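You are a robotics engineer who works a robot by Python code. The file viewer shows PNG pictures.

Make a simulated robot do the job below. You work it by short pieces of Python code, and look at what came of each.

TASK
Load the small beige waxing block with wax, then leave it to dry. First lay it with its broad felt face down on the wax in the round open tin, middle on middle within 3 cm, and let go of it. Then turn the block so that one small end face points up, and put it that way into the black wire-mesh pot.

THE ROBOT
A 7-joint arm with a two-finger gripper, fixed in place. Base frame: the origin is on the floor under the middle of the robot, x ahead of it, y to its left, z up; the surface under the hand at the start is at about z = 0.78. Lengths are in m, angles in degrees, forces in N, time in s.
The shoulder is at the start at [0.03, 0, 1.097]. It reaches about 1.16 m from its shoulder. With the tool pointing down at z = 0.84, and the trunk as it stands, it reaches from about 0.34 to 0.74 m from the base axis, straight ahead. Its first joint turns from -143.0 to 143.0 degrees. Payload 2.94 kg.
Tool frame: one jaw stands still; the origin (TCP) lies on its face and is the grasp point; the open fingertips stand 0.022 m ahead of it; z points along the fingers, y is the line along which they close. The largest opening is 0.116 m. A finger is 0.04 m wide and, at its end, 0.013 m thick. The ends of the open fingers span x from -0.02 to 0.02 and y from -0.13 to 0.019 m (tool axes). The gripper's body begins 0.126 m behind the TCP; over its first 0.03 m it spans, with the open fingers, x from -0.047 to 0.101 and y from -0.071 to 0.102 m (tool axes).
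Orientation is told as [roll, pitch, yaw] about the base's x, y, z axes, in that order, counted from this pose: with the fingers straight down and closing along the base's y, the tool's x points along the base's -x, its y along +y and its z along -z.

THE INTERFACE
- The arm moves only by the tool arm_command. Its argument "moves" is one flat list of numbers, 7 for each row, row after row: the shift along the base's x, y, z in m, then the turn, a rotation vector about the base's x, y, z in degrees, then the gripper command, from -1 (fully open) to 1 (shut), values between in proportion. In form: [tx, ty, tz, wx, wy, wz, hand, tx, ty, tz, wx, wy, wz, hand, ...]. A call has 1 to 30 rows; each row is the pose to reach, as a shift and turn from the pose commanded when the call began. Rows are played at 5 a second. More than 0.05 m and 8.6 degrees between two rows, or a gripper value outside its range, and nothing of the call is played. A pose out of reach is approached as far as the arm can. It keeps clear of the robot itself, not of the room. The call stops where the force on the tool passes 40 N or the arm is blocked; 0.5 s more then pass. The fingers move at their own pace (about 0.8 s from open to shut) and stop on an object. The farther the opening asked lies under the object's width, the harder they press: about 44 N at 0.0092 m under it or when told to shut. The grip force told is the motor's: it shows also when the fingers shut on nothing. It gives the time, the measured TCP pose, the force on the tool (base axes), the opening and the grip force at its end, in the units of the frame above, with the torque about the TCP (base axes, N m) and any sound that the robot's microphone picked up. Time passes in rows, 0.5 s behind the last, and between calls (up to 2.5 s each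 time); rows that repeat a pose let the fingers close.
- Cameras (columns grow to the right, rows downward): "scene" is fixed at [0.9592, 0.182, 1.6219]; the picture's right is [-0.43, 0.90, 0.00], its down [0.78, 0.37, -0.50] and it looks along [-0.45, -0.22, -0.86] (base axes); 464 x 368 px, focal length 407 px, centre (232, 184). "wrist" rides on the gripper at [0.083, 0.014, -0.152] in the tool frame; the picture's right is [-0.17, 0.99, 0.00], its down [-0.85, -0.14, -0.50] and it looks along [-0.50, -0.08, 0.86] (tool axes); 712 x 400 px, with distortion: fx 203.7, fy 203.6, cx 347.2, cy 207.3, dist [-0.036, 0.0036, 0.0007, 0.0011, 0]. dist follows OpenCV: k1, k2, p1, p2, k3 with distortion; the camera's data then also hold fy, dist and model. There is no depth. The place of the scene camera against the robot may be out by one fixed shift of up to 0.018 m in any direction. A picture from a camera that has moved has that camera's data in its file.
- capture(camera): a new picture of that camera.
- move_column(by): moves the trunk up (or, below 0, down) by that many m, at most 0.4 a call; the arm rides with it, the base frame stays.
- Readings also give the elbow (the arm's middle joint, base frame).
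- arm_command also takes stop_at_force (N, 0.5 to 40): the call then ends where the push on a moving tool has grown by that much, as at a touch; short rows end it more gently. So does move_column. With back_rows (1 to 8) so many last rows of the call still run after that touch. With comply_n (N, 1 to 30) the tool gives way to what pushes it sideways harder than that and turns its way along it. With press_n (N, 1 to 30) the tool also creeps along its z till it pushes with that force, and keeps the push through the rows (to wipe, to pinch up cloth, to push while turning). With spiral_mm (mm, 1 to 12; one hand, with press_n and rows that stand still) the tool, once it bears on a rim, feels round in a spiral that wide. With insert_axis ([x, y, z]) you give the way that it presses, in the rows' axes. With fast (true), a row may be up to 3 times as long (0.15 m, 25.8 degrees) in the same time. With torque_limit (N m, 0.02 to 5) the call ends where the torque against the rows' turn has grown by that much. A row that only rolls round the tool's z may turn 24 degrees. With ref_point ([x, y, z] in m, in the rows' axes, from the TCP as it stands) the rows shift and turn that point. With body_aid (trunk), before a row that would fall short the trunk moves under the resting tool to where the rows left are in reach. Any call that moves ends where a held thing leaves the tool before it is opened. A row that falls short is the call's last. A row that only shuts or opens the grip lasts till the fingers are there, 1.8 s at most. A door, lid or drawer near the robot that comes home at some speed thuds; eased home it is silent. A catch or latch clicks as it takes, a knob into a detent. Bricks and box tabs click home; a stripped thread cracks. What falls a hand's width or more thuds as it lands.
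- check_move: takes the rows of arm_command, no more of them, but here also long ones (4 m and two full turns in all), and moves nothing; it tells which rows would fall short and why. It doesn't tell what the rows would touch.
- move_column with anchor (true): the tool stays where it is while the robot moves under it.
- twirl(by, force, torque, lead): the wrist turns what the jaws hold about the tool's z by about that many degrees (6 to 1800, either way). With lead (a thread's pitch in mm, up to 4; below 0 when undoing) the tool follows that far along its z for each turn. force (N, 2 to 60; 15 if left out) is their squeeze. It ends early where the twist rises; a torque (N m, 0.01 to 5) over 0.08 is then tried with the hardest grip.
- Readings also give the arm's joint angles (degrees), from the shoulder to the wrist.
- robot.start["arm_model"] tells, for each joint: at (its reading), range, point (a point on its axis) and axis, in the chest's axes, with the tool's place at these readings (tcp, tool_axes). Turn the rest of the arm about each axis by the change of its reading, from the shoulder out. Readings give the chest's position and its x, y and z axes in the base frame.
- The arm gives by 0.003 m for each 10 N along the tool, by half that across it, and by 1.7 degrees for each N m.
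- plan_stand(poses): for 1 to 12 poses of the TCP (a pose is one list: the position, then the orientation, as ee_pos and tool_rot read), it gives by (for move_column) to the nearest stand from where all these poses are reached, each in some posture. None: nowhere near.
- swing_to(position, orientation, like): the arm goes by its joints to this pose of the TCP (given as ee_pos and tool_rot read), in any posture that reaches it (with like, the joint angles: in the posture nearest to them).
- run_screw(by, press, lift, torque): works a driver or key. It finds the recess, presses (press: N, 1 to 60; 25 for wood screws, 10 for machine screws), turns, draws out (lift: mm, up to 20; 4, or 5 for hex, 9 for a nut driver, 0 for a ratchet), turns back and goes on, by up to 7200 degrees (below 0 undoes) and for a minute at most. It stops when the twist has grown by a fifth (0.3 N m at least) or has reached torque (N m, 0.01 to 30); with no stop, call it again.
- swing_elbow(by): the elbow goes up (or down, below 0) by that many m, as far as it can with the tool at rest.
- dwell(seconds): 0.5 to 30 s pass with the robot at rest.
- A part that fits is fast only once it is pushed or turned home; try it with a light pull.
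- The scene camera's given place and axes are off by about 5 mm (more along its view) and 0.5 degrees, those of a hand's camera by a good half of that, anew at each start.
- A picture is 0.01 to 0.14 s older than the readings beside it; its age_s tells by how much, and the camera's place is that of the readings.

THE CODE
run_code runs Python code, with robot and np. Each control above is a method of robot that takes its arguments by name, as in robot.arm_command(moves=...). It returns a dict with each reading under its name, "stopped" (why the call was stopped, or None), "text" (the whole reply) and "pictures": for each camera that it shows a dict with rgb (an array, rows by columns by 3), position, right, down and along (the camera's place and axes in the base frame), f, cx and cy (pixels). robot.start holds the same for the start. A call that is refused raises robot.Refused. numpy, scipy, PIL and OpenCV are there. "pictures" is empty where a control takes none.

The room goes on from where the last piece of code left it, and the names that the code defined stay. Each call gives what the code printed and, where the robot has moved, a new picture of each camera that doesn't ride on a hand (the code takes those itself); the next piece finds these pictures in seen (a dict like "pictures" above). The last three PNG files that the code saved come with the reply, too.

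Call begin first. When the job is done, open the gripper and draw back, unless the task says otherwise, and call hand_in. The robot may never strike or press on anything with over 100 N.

Request:
begin()

```text
The code runs in /workdir/runs/start0.
time_s: 0.0
ee_pos: [0.6116, -0.0512, 1.0649]
tool_rot: [0.1, 0.1, 0.0]
ft_force: [-0.4, 0.4, -0.2]
ft_torque: [-0.01, -0.01, 0.01]
gripper_width: 0.1161
gripper_force: 0.1
joint angles: [1.4, 14.8, 3.1, 17.1, -4.8, 22.4, -3.9]
elbow: [0.416, -0.0371, 1.491]
trunk travel left (down, up): [-0.275, 0.215]
chest position: [0.0032, 0.0002, 1.1796]
chest axes: [[1.0, -0.0004, -0.002], [0.0004, 1.0, 0.0002], [0.002, -0.0002, 1.0]]
at 0 s; pictures: scene
```

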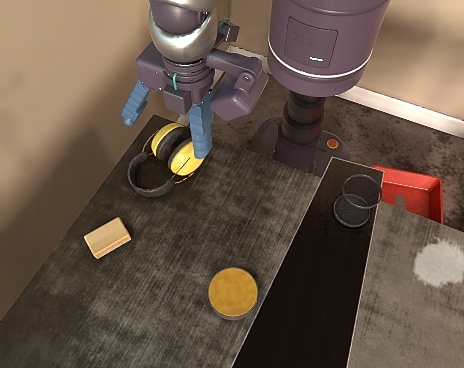

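```python
import numpy as np, cv2
from PIL import Image
print(robot.start.keys())
for k,v in robot.start.items():
    if k not in('pictures',): print(k, v)
s=robot.capture(camera="scene"); w=robot.capture(camera="wrist")
S=s['pictures']['scene']; W=w['pictures']['wrist']
print({k:v for k,v in S.items() if k!='rgb'}); print({k:v for k,v in W.items() if k!='rgb'})
Image.fromarray(S['rgb']).resize((464*3,368*3),Image.LANCZOS).save('s.png')
Image.fromarray(W['rgb']).resize((712*2,400*2),Image.LANCZOS).save('w.png')
```

```text
dict_keys(['stopped', 'text', 'time_s', 'ee_pos', 'tool_rot', 'ft_force', 'ft_torque', 'gripper_width', 'gripper_force', 'joint angles', 'elbow', 'trunk travel left (down, up)', 'chest position', 'chest axes', 'pictures', 'arm_model'])
stopped None
text time_s: 0.0
ee_pos: [0.6116, -0.0512, 1.0649]
tool_rot: [0.1, 0.1, 0.0]
ft_force: [-0.4, 0.4, -0.2]
ft_torque: [-0.01, -0.01, 0.01]
gripper_width: 0.1161
gripper_force: 0.1
joint angles: [1.4, 14.8, 3.1, 17.1, -4.8, 22.4, -3.9]
elbow: [0.416, -0.0371, 1.491]
trunk travel left (down, up): [-0.275, 0.215]
chest position: [0.0032, 0.0002, 1.1796]
chest axes: [[1.0, -0.0004, -0.002], [0.0004, 1.0, 0.0002], [0.002, -0.0002, 1.0]]
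time_s 0.0
ee_pos [0.6116, -0.0512, 1.0649]
tool_rot [0.1, 0.1, 0.0]
ft_force [-0.4, 0.4, -0.2]
ft_torque [-0.01, -0.01, 0.01]
gripper_width 0.1161
gripper_force 0.1
joint angles [1.4, 14.8, 3.1, 17.1, -4.8, 22.4, -3.9]
elbow [0.416, -0.0371, 1.491]
trunk travel left (down, up) [-0.275, 0.215]
chest position [0.0032, 0.0002, 1.1796]
chest axes [[1.0, -0.0004, -0.002], [0.0004, 1.0, 0.0002], [0.002, -0.0002, 1.0]]
arm_model {'at': [1.43, 14.76, 3.08, 17.12, -4.77, 22.37, -3.86], 'range': [[-141.0, 141.0], [-24.0, 37.0], [-36.0, 36.0], [-17.0, 37.0], [-164.0, 164.0], [-39.0, 39.0], [-172.0, 172.0]], 'point': [[0.0278, 0.0002, -0.084], [0.0783, -0.001, 0.1264], [0.1731, -0.007, 0.2242], [0.4134, -0.0379, 0.312], [0.4761, -0.0421, 0.2857], [0.6062, -0.051, 0.1508], [0.6064, -0.051, 0.0908]], 'axis': [[0.002, -0.0002, -1.0], [0.0749, 2.9991, -0.0005], [1.4343, -0.036, -1.3933], [0.3979, 3.9683, 0.307], [0.9201, -0.0624, -0.3866], [0.2028, 2.9931, 0.0], [0.0026, -0.0002, -1.0]], 'slides': [False, False, False, False, False, False, False], 'tcp': [0.6069, -0.051, -0.1122], 'tool_axes': [[-1.0, 0.0004, -0.0026], [0.0004, 1.0, -0.0002], [0.0026, -0.0002, -1.0]]}
{'position': array([0.9592, 0.182 , 1.6219]), 'right': array([-0.4326,  0.9016,  0.    ]), 'down': array([ 0.7795,  0.3741, -0.5025]), 'along': array([-0.453 , -0.2174, -0.8646]), 'f': 406.8, 'cx': 232.0, 'cy': 184.0, 'age_s': 0.037}
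{'position': array([ 0.5279, -0.0369,  1.2178]), 'right': array([1.651e-01, 9.862e-01, 4.000e-04]), 'down': array([ 0.8533, -0.143 ,  0.5014]), 'along': array([ 0.4946, -0.0825, -0.8651]), 'f': 203.7, 'cx': 347.2, 'cy': 207.3, 'fy': 203.6, 'dist': array([-0.036 ,  0.0036,  0.0007,  0.0011,  0.    ]), 'model': 'radial', 'age_s': 0.041}
at 0 s; pictures: s.png, w.png
```

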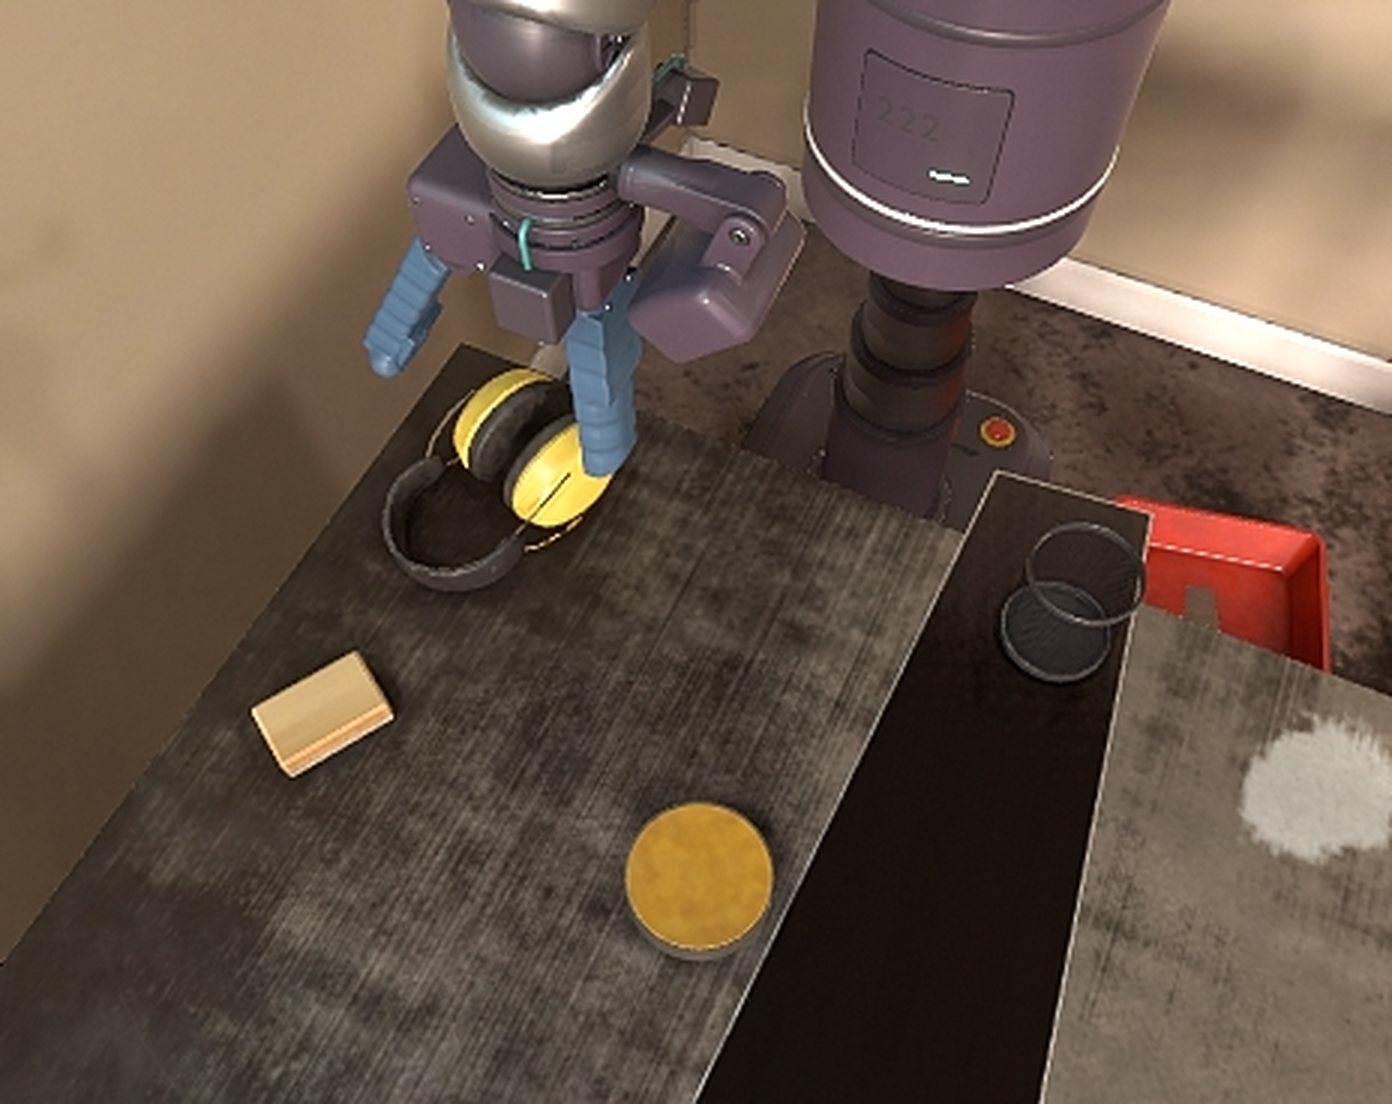

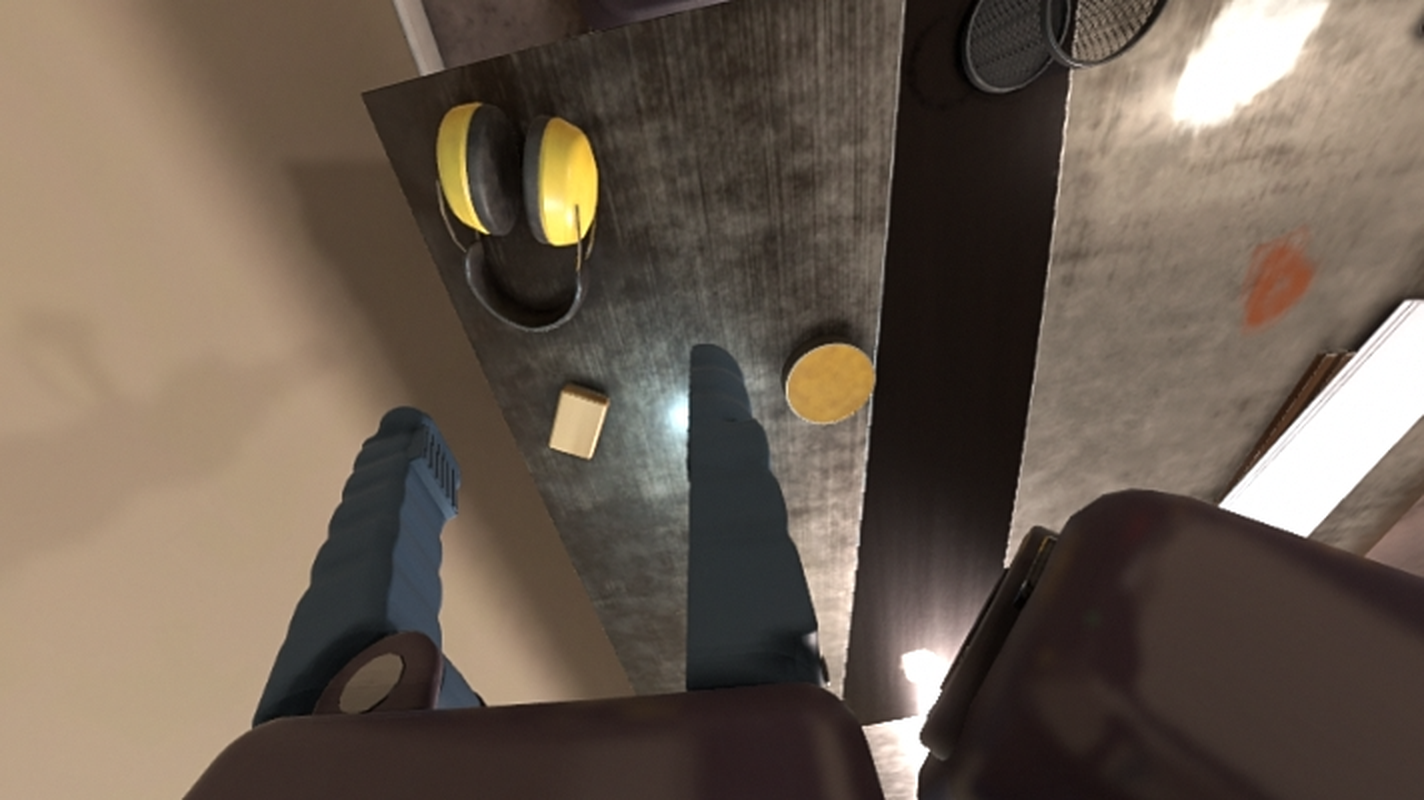

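```python
from scipy.spatial.transform import Rotation as Rot
def ray(C,u,v):
    if 'dist' in C and C.get('dist') is not None:
        K=np.array([[C['f'],0,C['cx']],[0,C.get('fy',C['f']),C['cy']],[0,0,1]])
        p=cv2.undistortPointsIter(np.array([[[u,v]]],float),K,np.array(C['dist']),None,None,(3,100,1e-9))[0,0]
    else: p=[(u-C['cx'])/C['f'],(v-C['cy'])/C['f']]
    d=np.array(C['along'])+p[0]*np.array(C['right'])+p[1]*np.array(C['down'])
    return np.array(C['position']),d/np.linalg.norm(d)
def onz(C,u,v,z):
    o,d=ray(C,u,v); return o+d*(z-o[2])/d[2]
def proj(C,P):
    P=np.atleast_2d(P)-np.array(C['position'])
    q=np.stack([P@np.array(C['right']),P@np.array(C['down']),P@np.array(C['along'])],1)
    K=np.array([[C['f'],0,C['cx']],[0,C.get('fy',C['f']),C['cy']],[0,0,1]])
    dist=np.array(C['dist']) if C.get('dist') is not None else np.zeros(5)
    return cv2.projectPoints(q,np.zeros(3),np.zeros(3),K,dist)[0][:,0]
def tri(obs):
    A=np.zeros((3,3));b=np.zeros(3);R=[]
    for C,u,v in obs:
        o,d=ray(C,u,v);M=np.eye(3)-np.outer(d,d);A+=M;b+=M@o;R.append((o,M))
    p=np.linalg.solve(A,b);return p,[round(float(np.linalg.norm(M@(p-o))),4) for o,M in R]
def crop(C,box,k,name,gam=1.0):
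    im=C['rgb'][box[1]:box[3],box[0]:box[2]]
    if gam!=1: im=(255*(im/255.)**gam).astype(np.uint8)
    Image.fromarray(im).resize((im.shape[1]*k,im.shape[0]*k),Image.BICUBIC).save(name)
np.set_printoptions(precision=4,suppress=True)
S0,W0=S,W
print('tin',tri([(S,699/3,876/3),(W,830/2,382/2)]))
print('block',tri([(S,315/3,706/3),(W,578/2,425/2)]))
print('potbase',tri([(S,1055/3,632/3),(W,1010/2,40/2)]))
for n,p in dict(c1=(252,711),c2=(357,652),c3=(388,702),c4=(285,762)).items(): print(n,onz(S,p[0]/3,p[1]/3,0.81))
print('table corner',tri([(S,464/3,344/3),(W,362/2,93/2)]))
crop(S,(70,200,150,270),12,'s.png'); crop(W,(255,175,325,245),12,'w.png'); crop(S,(300,140,410,250),8,'p.png',0.6)
```

```text
tin (array([0.754 , 0.0851, 0.7919]), [0.0006, 0.0006])
block (array([ 0.7627, -0.2219,  0.7913]), [0.0003, 0.0003])
potbase (array([0.4606, 0.2488, 0.7714]), [0.0029, 0.0029])
c1 [ 0.7898 -0.2516  0.81  ]
c2 [ 0.7181 -0.2099  0.81  ]
c3 [ 0.7418 -0.1677  0.81  ]
c4 [ 0.8114 -0.2078  0.81  ]
table corner (array([ 0.4029, -0.3201,  0.7638]), [0.0031, 0.0031])
at 0 s; pictures: s.png, w.png, p.png
```

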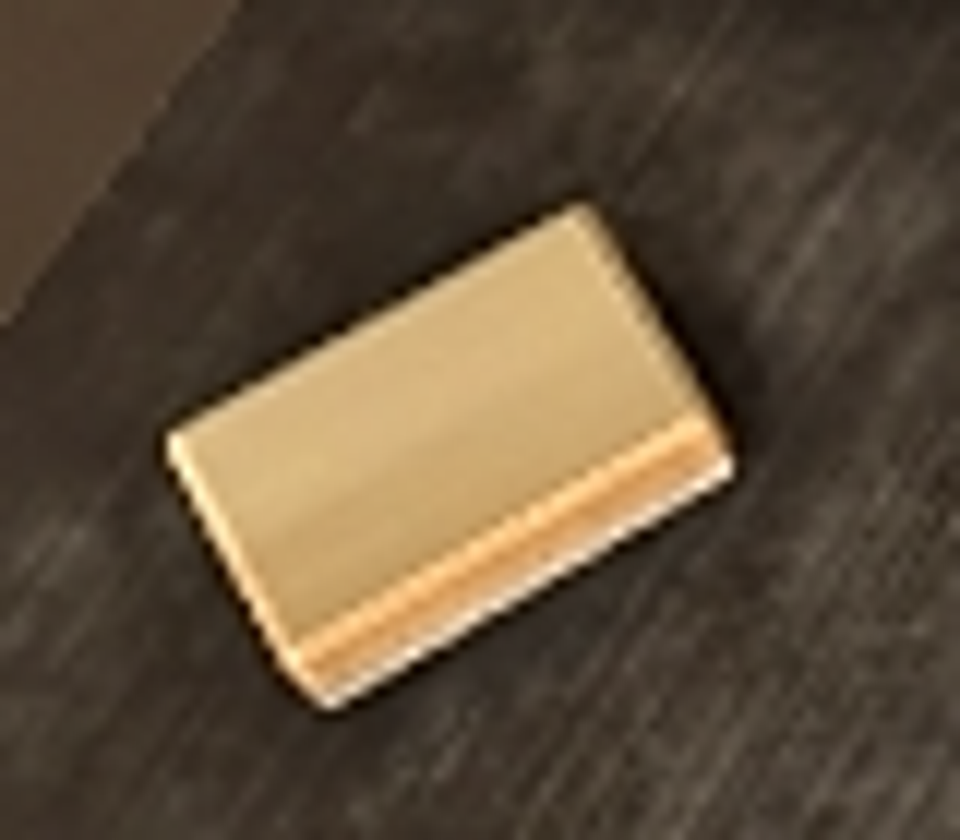

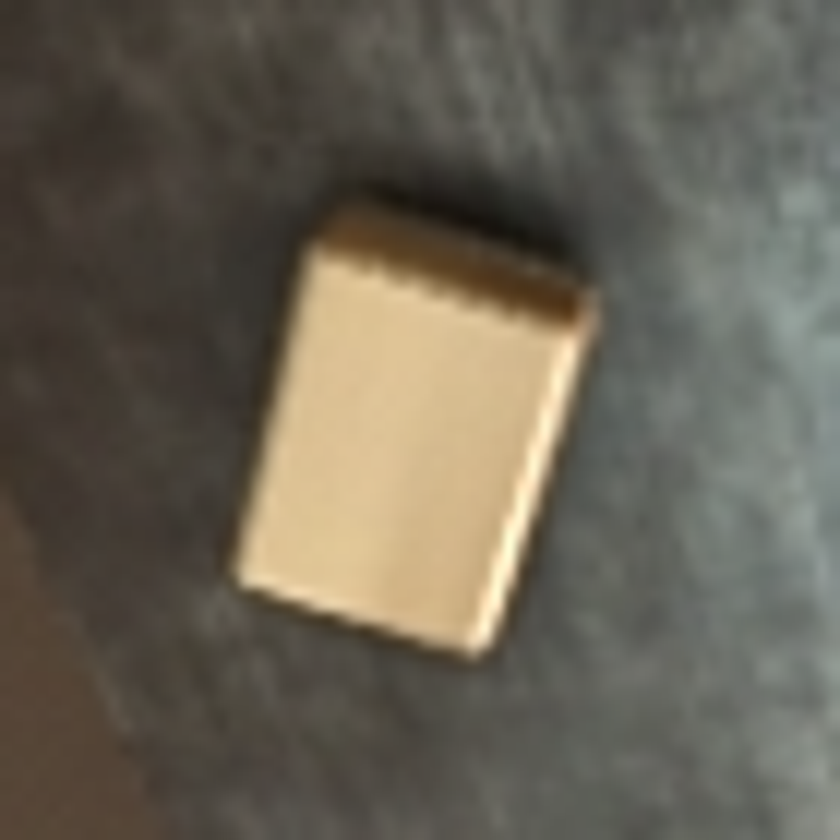

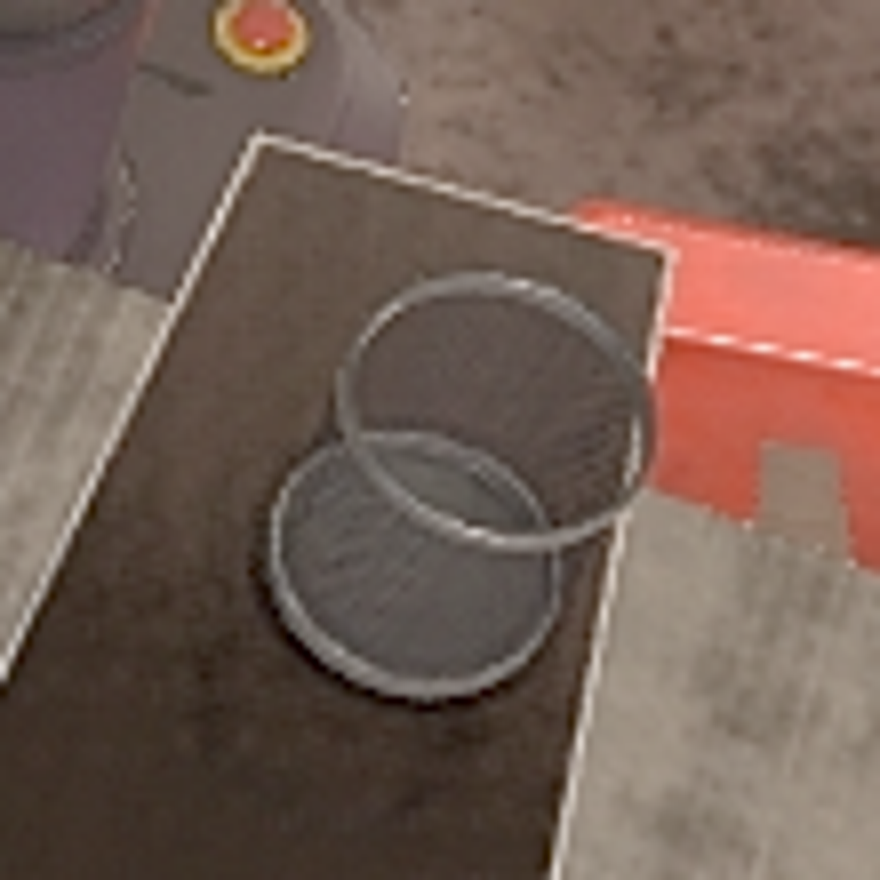

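```python
R0=np.diag([-1.,1,-1])
def Rof(rpy): return Rot.from_euler('xyz',rpy,degrees=True).as_matrix()@R0
def rpyof(R): return Rot.from_matrix(R@R0.T).as_euler('xyz',degrees=True)
st={'r':robot.start,'g':-1.0}
def cur(): 
    r=st['r']; return np.array(r['ee_pos']),Rof(r['tool_rot'])
def show(r):
    print({k:r.get(k) for k in ['time_s','ee_pos','tool_rot','ft_force','ft_torque','gripper_width','gripper_force','joint angles','elbow','trunk travel left (down, up)','stopped']})
    for l in r['text'].split('\n'):
        if not any(l.startswith(k) for k in ['time_s','ee_pos','tool_rot','ft_','gripper_','joint angles','elbow','trunk travel','chest']): print('   >',l)
def rows_to(p,R,g=None,step=0.025,rstep=5.,ease=True,hold=0):
    p0,Rc=cur()
    if g is None: g=st['g']
    d=np.array(p)-p0; rv=Rot.from_matrix(R@Rc.T).as_rotvec(degrees=True)
    n=max(1,int(np.ceil(max(np.linalg.norm(d)/step,np.linalg.norm(rv)/rstep))))
    if ease and n>1:
        n=int(np.ceil(n*1.3))+1
        t=np.arange(1,n+1)/n; f=0.5*t+0.5*(3*t*t-2*t**3)
    else: f=np.arange(1,n+1)/n
    return [list(d*a)+list(rv*a)+[g] for a in list(f)+[1]*hold]
def go(p,R=None,g=None,step=0.025,rstep=5.,quiet=False,**kw):
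    if R is None: R=cur()[1]
    if g is not None: st['g']=g
    for it in range(6):
        rows=rows_to(p,R,None,step,rstep)
        last=len(rows)<=30
        rows=rows[:30]
        r=robot.arm_command(moves=[float(x) for row in rows for x in row],**kw); st['r']=r
        if r['stopped'] or last: break
    if not quiet or r['stopped']: show(r)
    return r
def chk(p,R):
    p0,Rc=cur(); d=np.array(p)-p0; rv=Rot.from_matrix(R@Rc.T).as_rotvec(degrees=True)
    return robot.check_move(moves=[float(x) for x in list(d)+list(rv)+[st['g']]])['text']
def cap(c='wrist'): return robot.capture(camera=c)['pictures'][c]
def save(C,name,k=2,gam=1.0): crop(C,(0,0,C['rgb'].shape[1],C['rgb'].shape[0]),k,name,gam)
print('skirt', onz(S,545/3,355/3,0.05), onz(W,415/2,20/2,0.05),onz(S,690/3,150/3,0.05))
for rpy in ([0,0,0],[0,0,-28],[0,-30,-28],[0,-45,-28],[0,30,-28]):
    print(rpy, Rof(rpy)[:,2], chk([0.76,-0.2,0.80],Rof(rpy)))
print(robot.plan_stand(poses=[[0.76,-0.2,0.79,0,0,-28],[0.755,0.11,0.81,0,0,0],[0.46,0.26,0.85,0,0,0]])['text'])
```

```text
skirt [-0.0947 -0.5991  0.05  ] [ 0.1067 -0.5883  0.05  ] [-0.632  -0.5939  0.05  ]
[0, 0, 0] [ 0.  0. -1.] would fall short: row 1 (row 1: the arm can't take that pose from this posture; short by 0.053 m and 0.0 degrees; no clear posture reaches the last pose from here; it does with the tool turned by [11.0, -11.0, 0.0] degrees about the base axes; with body_aid the robot looks for a place from which the rows are in reach)
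[0, 0, -28] [ 0.  0. -1.] would fall short: row 1 (row 1: the arm can't take that pose from this posture; short by 0.053 m and 4.0 degrees; no clear posture reaches the last pose from here; it does with the tool turned by [4.0, -14.0, 0.0] degrees about the base axes; with body_aid the robot looks for a place from which the rows are in reach)
[0, -30, -28] [ 0.4415 -0.2347 -0.866 ] every row is in reach
[0, -45, -28] [ 0.6243 -0.332  -0.7071] every row is in reach
[0, 30, -28] [-0.4415  0.2347 -0.866 ] would fall short: row 1 (row 1: joint 6 at its end (1 is at the shoulder); short by 0.182 m and 21.0 degrees; no clear posture reaches the last pose from here; with body_aid the robot looks for a place from which the rows are in reach)
by: None
at 0 s; pictures: scene
```

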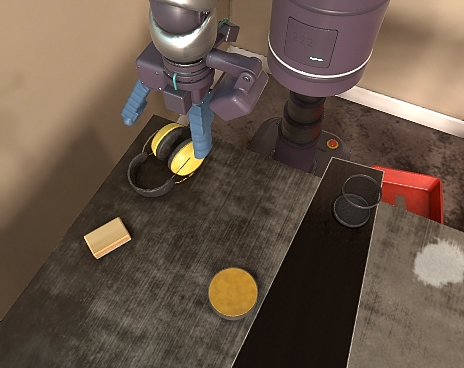

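```python
views={}
go([0.70,-0.13,0.95],Rof([0,-10,-20]))
views['b1']=cap(); save(views['b1'],'w1.png')
go([0.75,-0.15,0.88],Rof([0,-20,-28]))
views['b2']=cap(); save(views['b2'],'w2.png')
```

```text
{'time_s': 3.4, 'ee_pos': [0.6991, -0.1297, 0.9511], 'tool_rot': [-0.2, -9.9, -19.8], 'ft_force': [0.2, -0.6, 0.6], 'ft_torque': [0.02, 0.01, -0.01], 'gripper_width': 0.1161, 'gripper_force': 0.0, 'joint angles': [5.8, 20.4, 3.5, 14.9, -6.3, 16.4, 11.4], 'elbow': [0.4717, -0.0785, 1.3916], 'trunk travel left (down, up)': [-0.275, 0.215], 'stopped': None}
   > joints allow a turn about the tool's z of: [160.0, -180.0]
{'time_s': 5.2, 'ee_pos': [0.7498, -0.1499, 0.8806], 'tool_rot': [0.1, -20.2, -28.0], 'ft_force': [-0.4, 0.5, 0.1], 'ft_torque': [0.02, -0.01, -0.01], 'gripper_width': 0.1161, 'gripper_force': 0.1, 'joint angles': [7.7, 23.6, 0.9, 14.6, -13.0, 10.6, 28.5], 'elbow': [0.4914, -0.0744, 1.3225], 'trunk travel left (down, up)': [-0.275, 0.215], 'stopped': None}
   > joints allow a turn about the tool's z of: [170.0, -210.0]
at 5 s; pictures: scene, w1.png, w2.png
```

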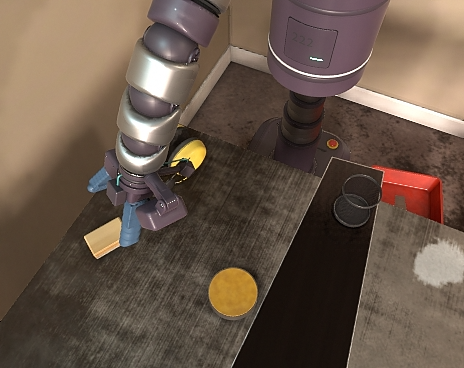

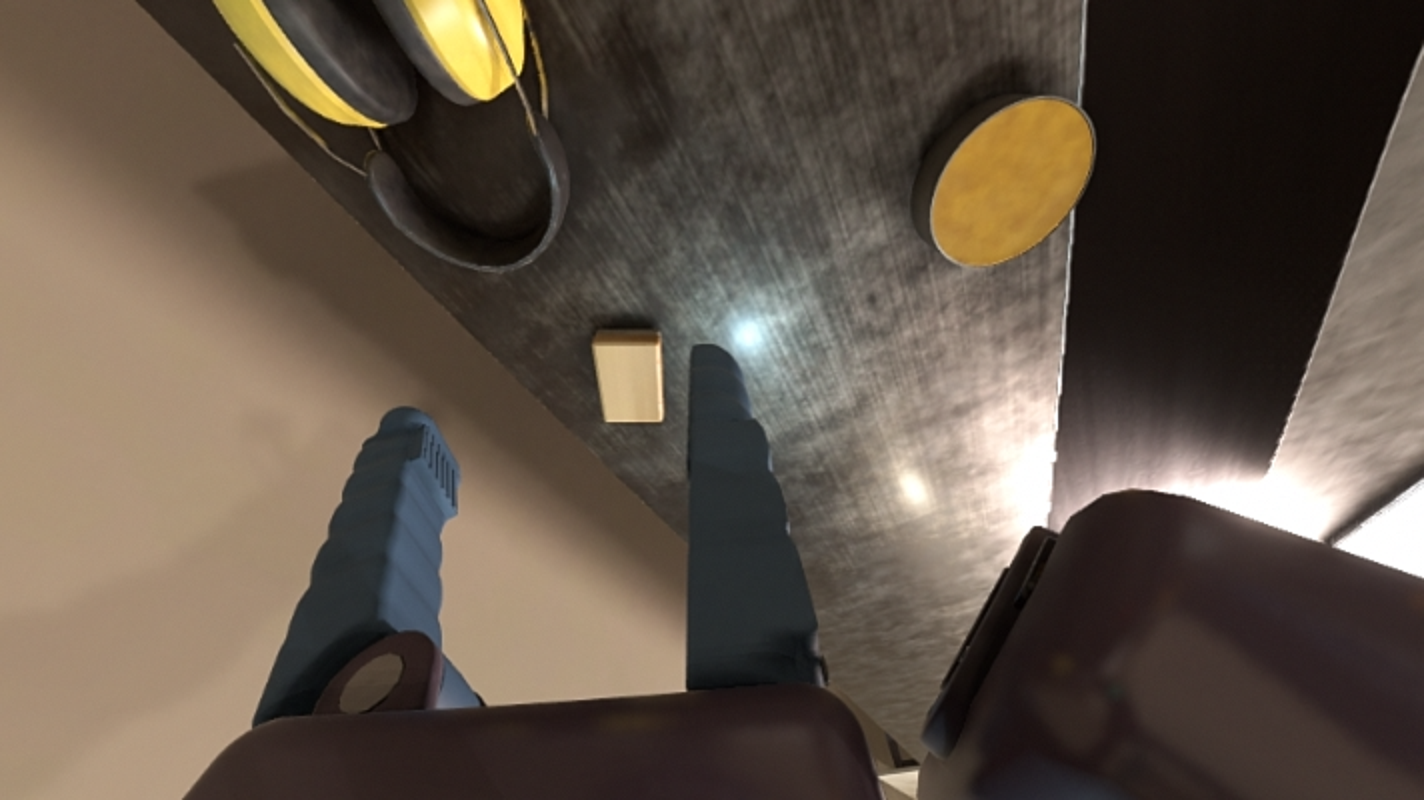

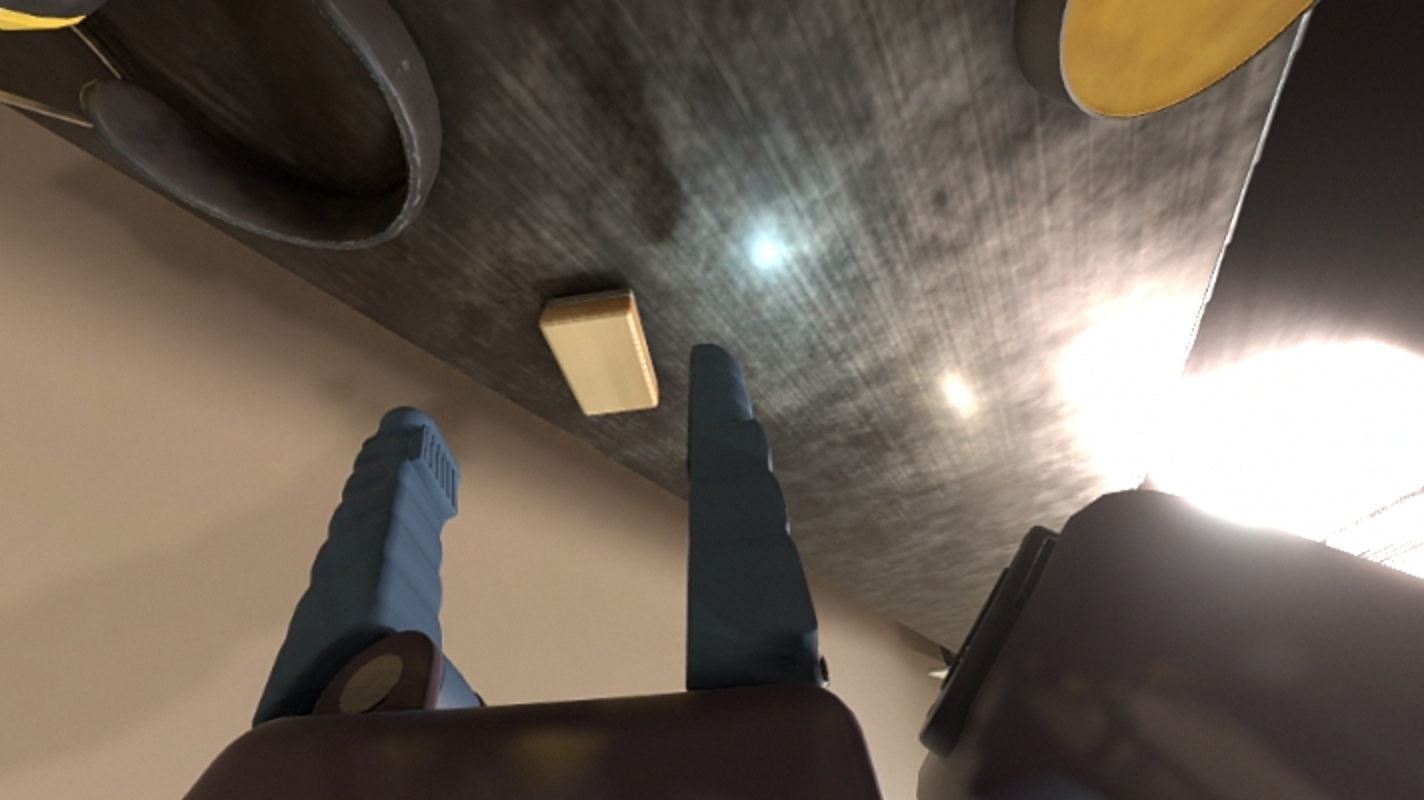

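```python
crop(views['b1'],(285,150,345,220),14,'w1.png'); crop(views['b2'],(260,135,340,215),12,'w2.png')
```

```text
at 5 s; pictures: w1.png, w2.png
```

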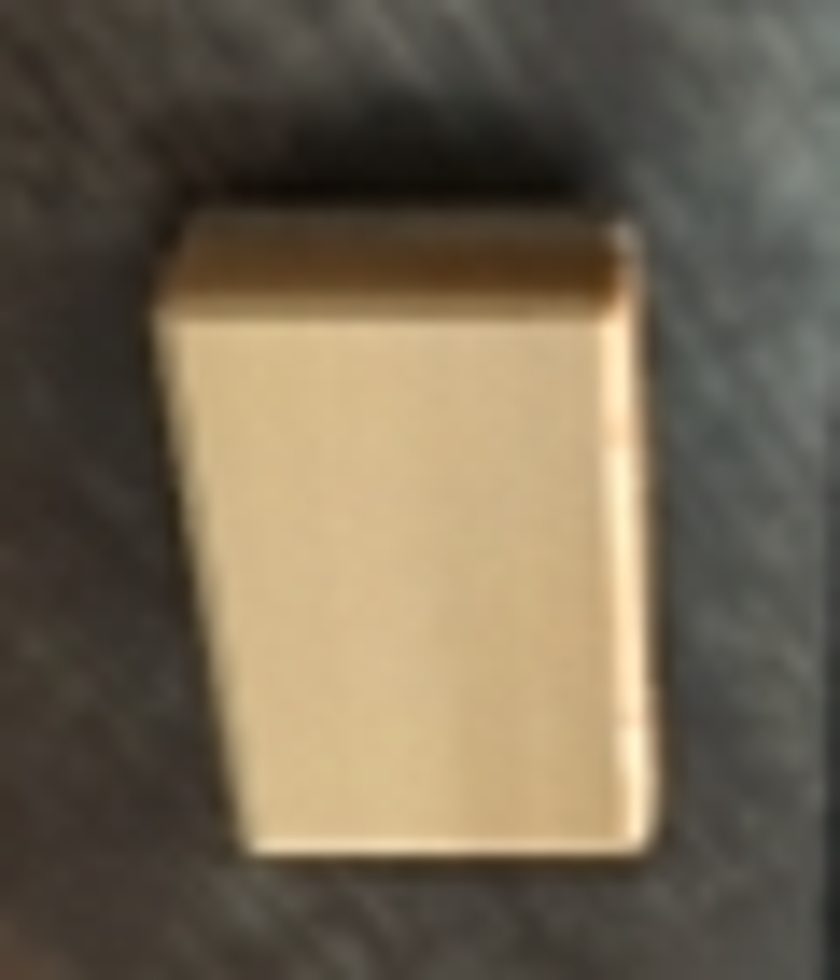

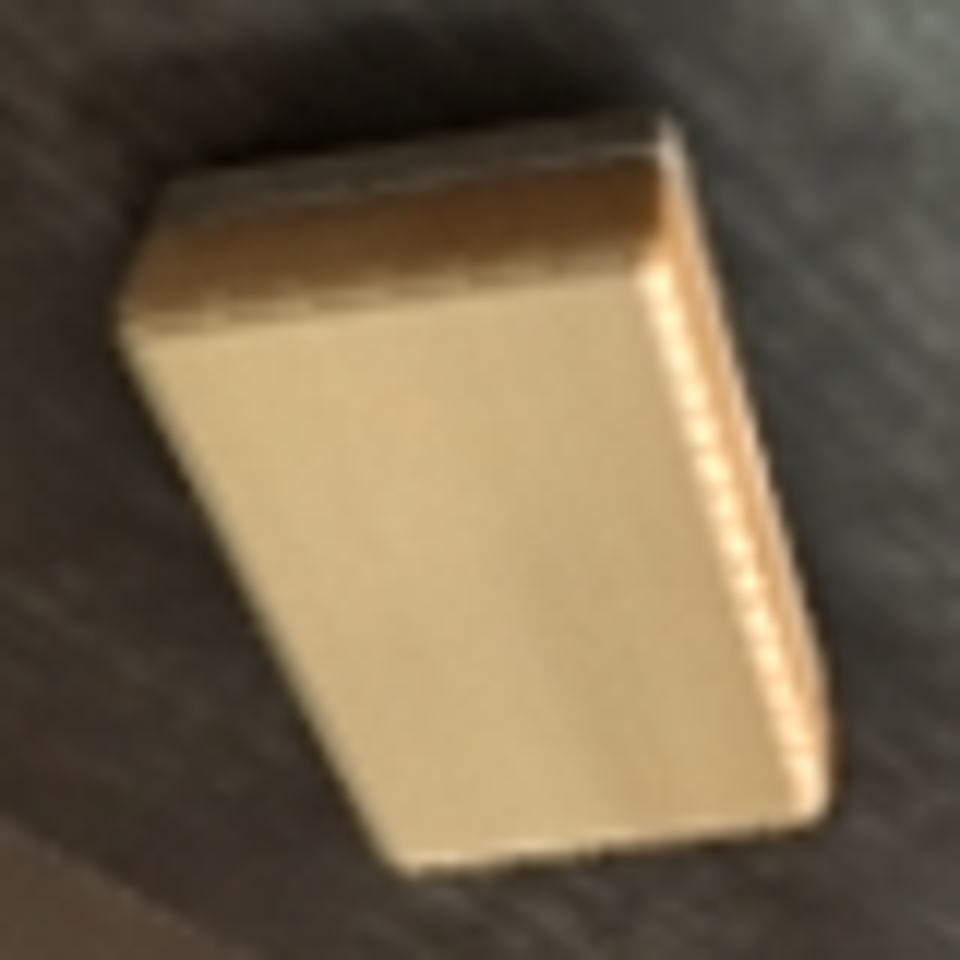

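```python
def cp(C,box,k,X,Y): return (C,box[0]+X/k-0.5,box[1]+Y/k-0.5)
a=[(312,255),(583,330),(487,657),(238,582)]; b=[(160,312),(625,310),(648,852),(248,855)]; c=[(120,330),(660,268),(820,818),(398,872)]
P=[]
for i in range(4):
    p,e=tri([cp(W0,(255,175),12,*a[i]),cp(views['b1'],(285,150),14,*b[i]),cp(views['b2'],(260,135),12,*c[i])]);P.append(p);print(p,e)
P=np.array(P); print(P.mean(0),[np.linalg.norm(P[i]-P[(i+1)%4]) for i in range(4)])
ax=(P[2]+P[3]-P[0]-P[1]); print(np.degrees(np.arctan2(ax[1],ax[0])))
print('bottom',tri([cp(W0,(255,175),12,598,285),cp(views['b1'],(285,150),14,632,215),cp(views['b2'],(260,135),12,672,112)]))
go([0.72,0.02,0.95],Rof([0,-10,0]),quiet=True)
views['t1']=cap(); 
go([0.73,0.15,0.92],Rof([0,-10,0]),quiet=True)
views['t2']=cap(); save(views['t1'],'w1.png'); save(views['t2'],'w2.png')
```

```text
[ 0.708  -0.2215  0.807 ] [0.0012, 0.0016, 0.0008]
[ 0.7291 -0.1727  0.8165] [0.0024, 0.002, 0.0019]
[ 0.7998 -0.2144  0.8117] [0.0018, 0.0021, 0.0003]
[ 0.776  -0.2602  0.809 ] [0.0013, 0.0022, 0.0011]
[ 0.7532 -0.2172  0.8111] [np.float64(0.054007839222910935), np.float64(0.08218715065437757), np.float64(0.051621122017513746), np.float64(0.07828062067216768)]
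-30.082736599662336
bottom (array([ 0.7351, -0.1778,  0.7818]), [0.0013, 0.0015, 0.0005])
at 11 s; pictures: scene, w1.png, w2.png
```

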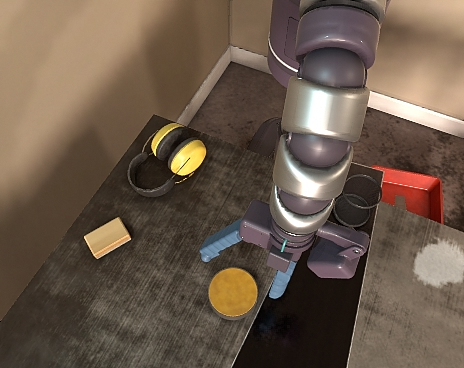

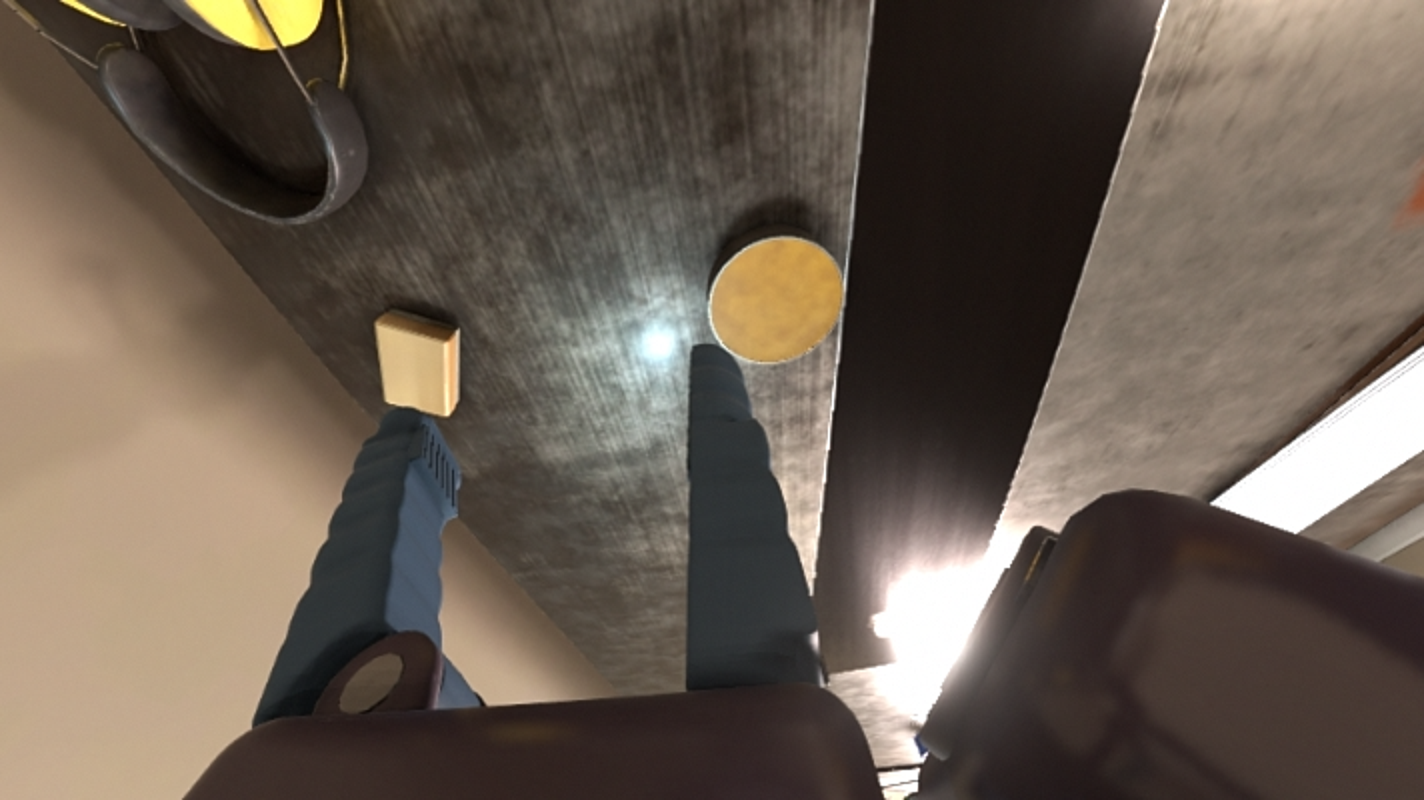

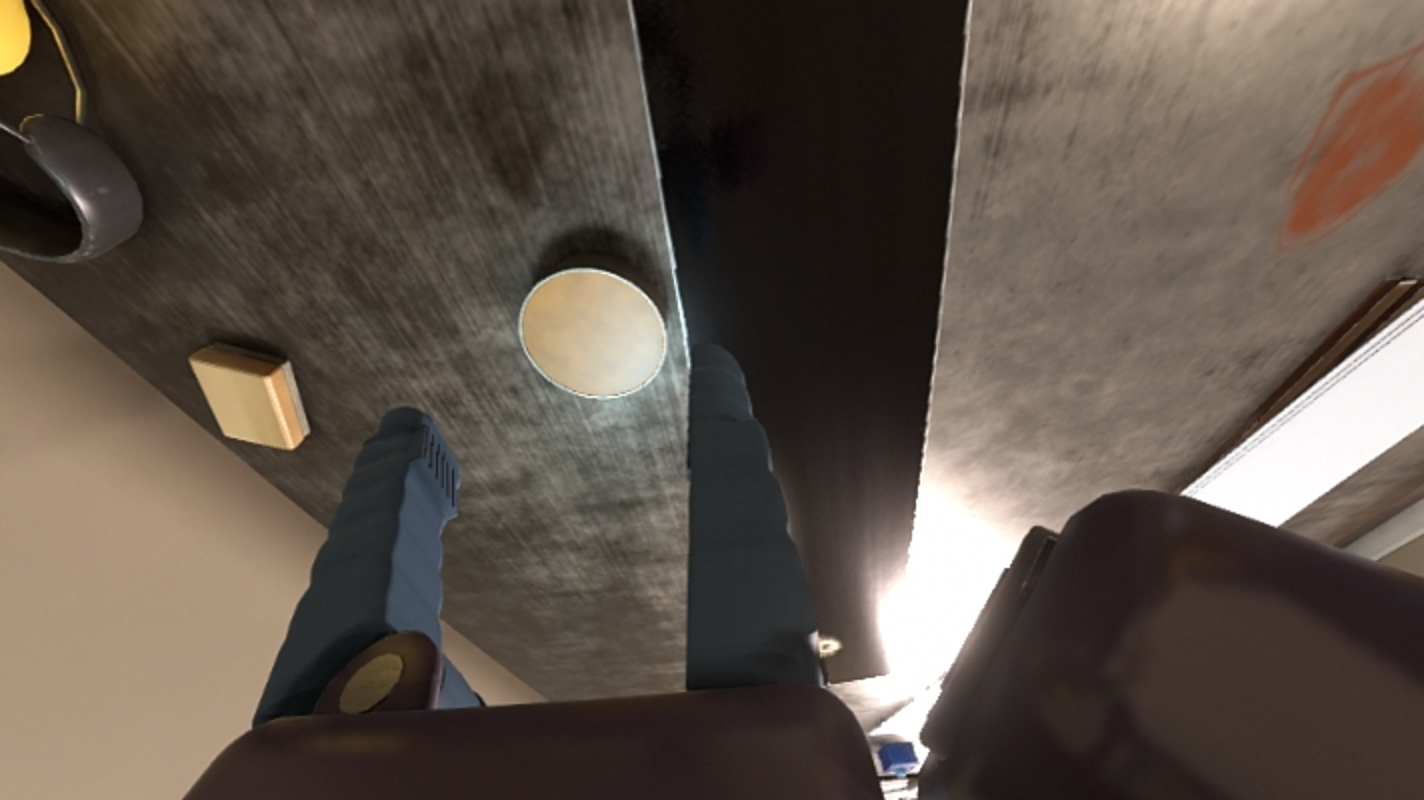

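```python
go([0.60,0.22,1.02],Rof([0,0,10]),quiet=True)
go([0.50,0.33,1.0],Rof([0,0,15]),quiet=True)
views['p1']=cap()
go([0.47,0.17,0.99],Rof([0,0,15]),quiet=False)
views['p2']=cap(); save(views['p1'],'w1.png',gam=0.7); save(views['p2'],'w2.png',gam=0.7)
```

```text
{'time_s': 18.5, 'ee_pos': [0.4703, 0.169, 0.9914], 'tool_rot': [-0.2, 0.3, 15.5], 'ft_force': [-0.9, -0.7, 0.1], 'ft_torque': [0.02, 0.0, 0.01], 'gripper_width': 0.1161, 'gripper_force': 0.1, 'joint angles': [-18.9, 11.5, -3.3, 26.7, 8.7, 13.0, 0.5], 'elbow': [0.347, 0.1348, 1.4869], 'trunk travel left (down, up)': [-0.275, 0.215], 'stopped': None}
   > joints allow a turn about the tool's z of: [200.0, -210.0]
at 18 s; pictures: scene, w1.png, w2.png
```

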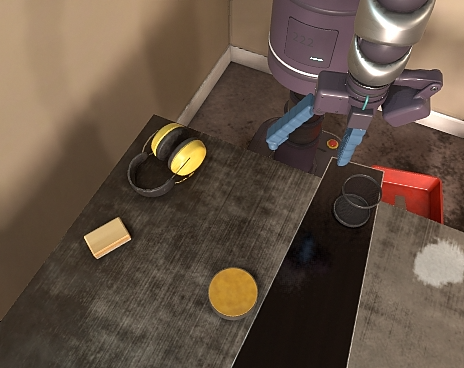

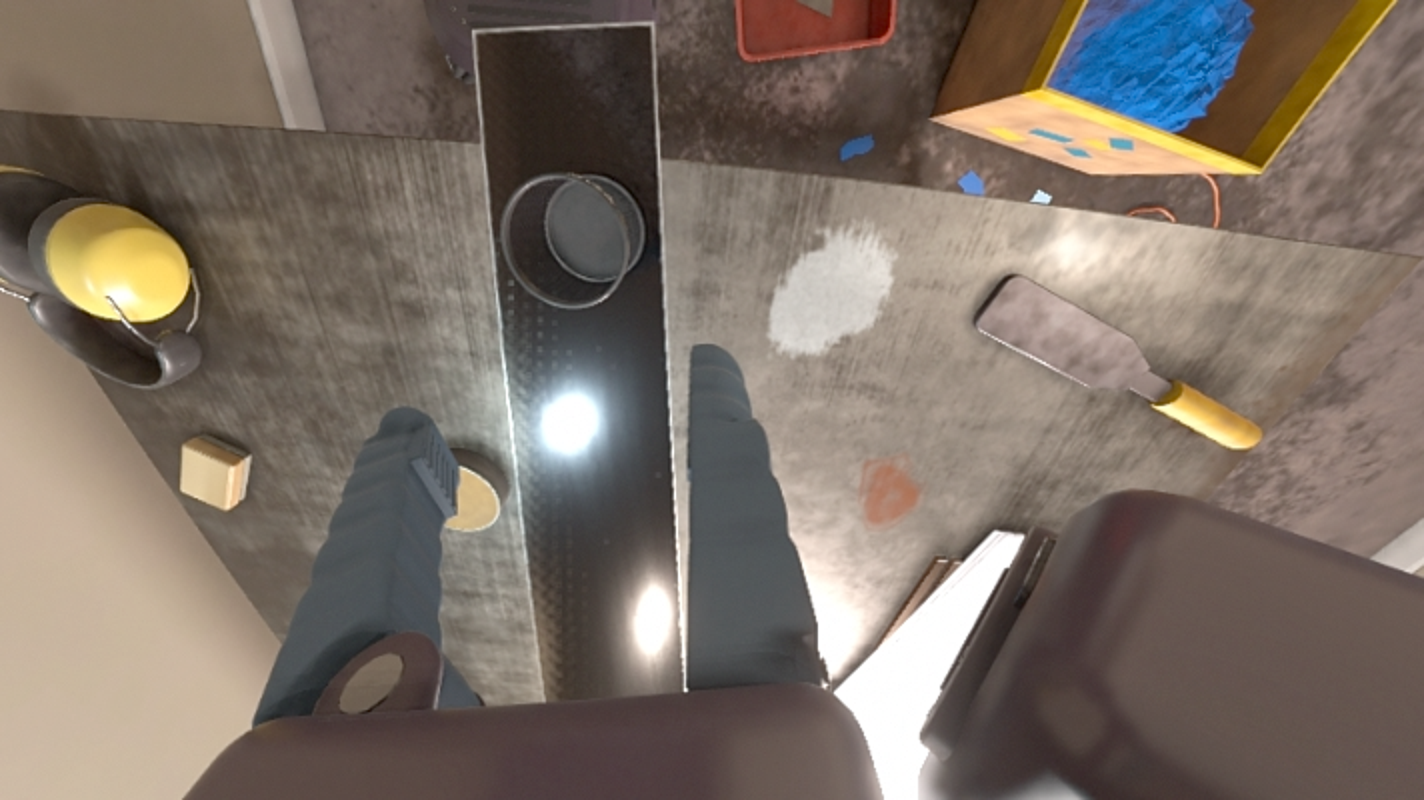

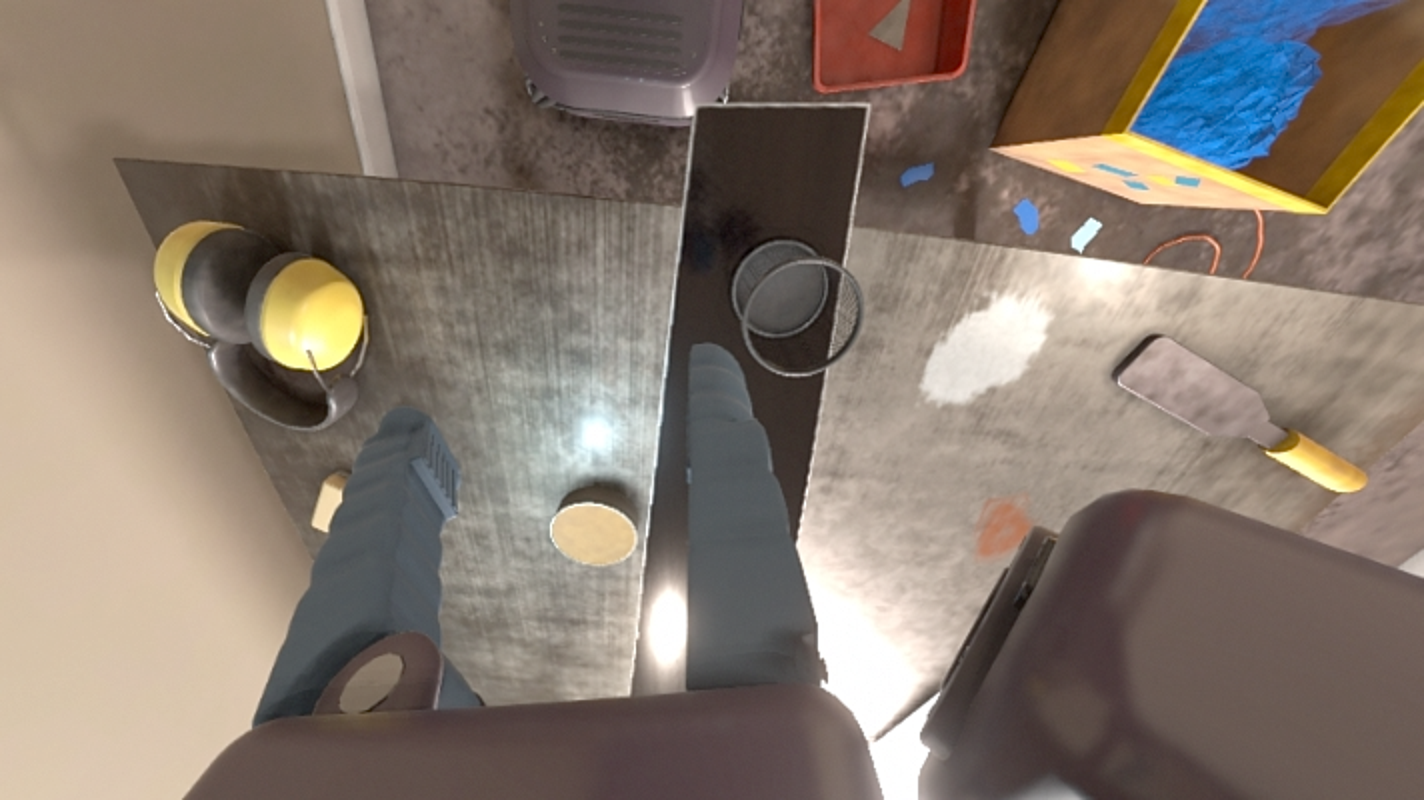

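```python
crop(views['p1'],(240,75,335,165),10,'w1.png',0.6); crop(views['p2'],(355,110,445,200),10,'w2.png',0.6); crop(views['t1'],(345,105,435,190),10,'w3.png',0.8)
```

```text
at 18 s; pictures: w1.png, w2.png, w3.png
```

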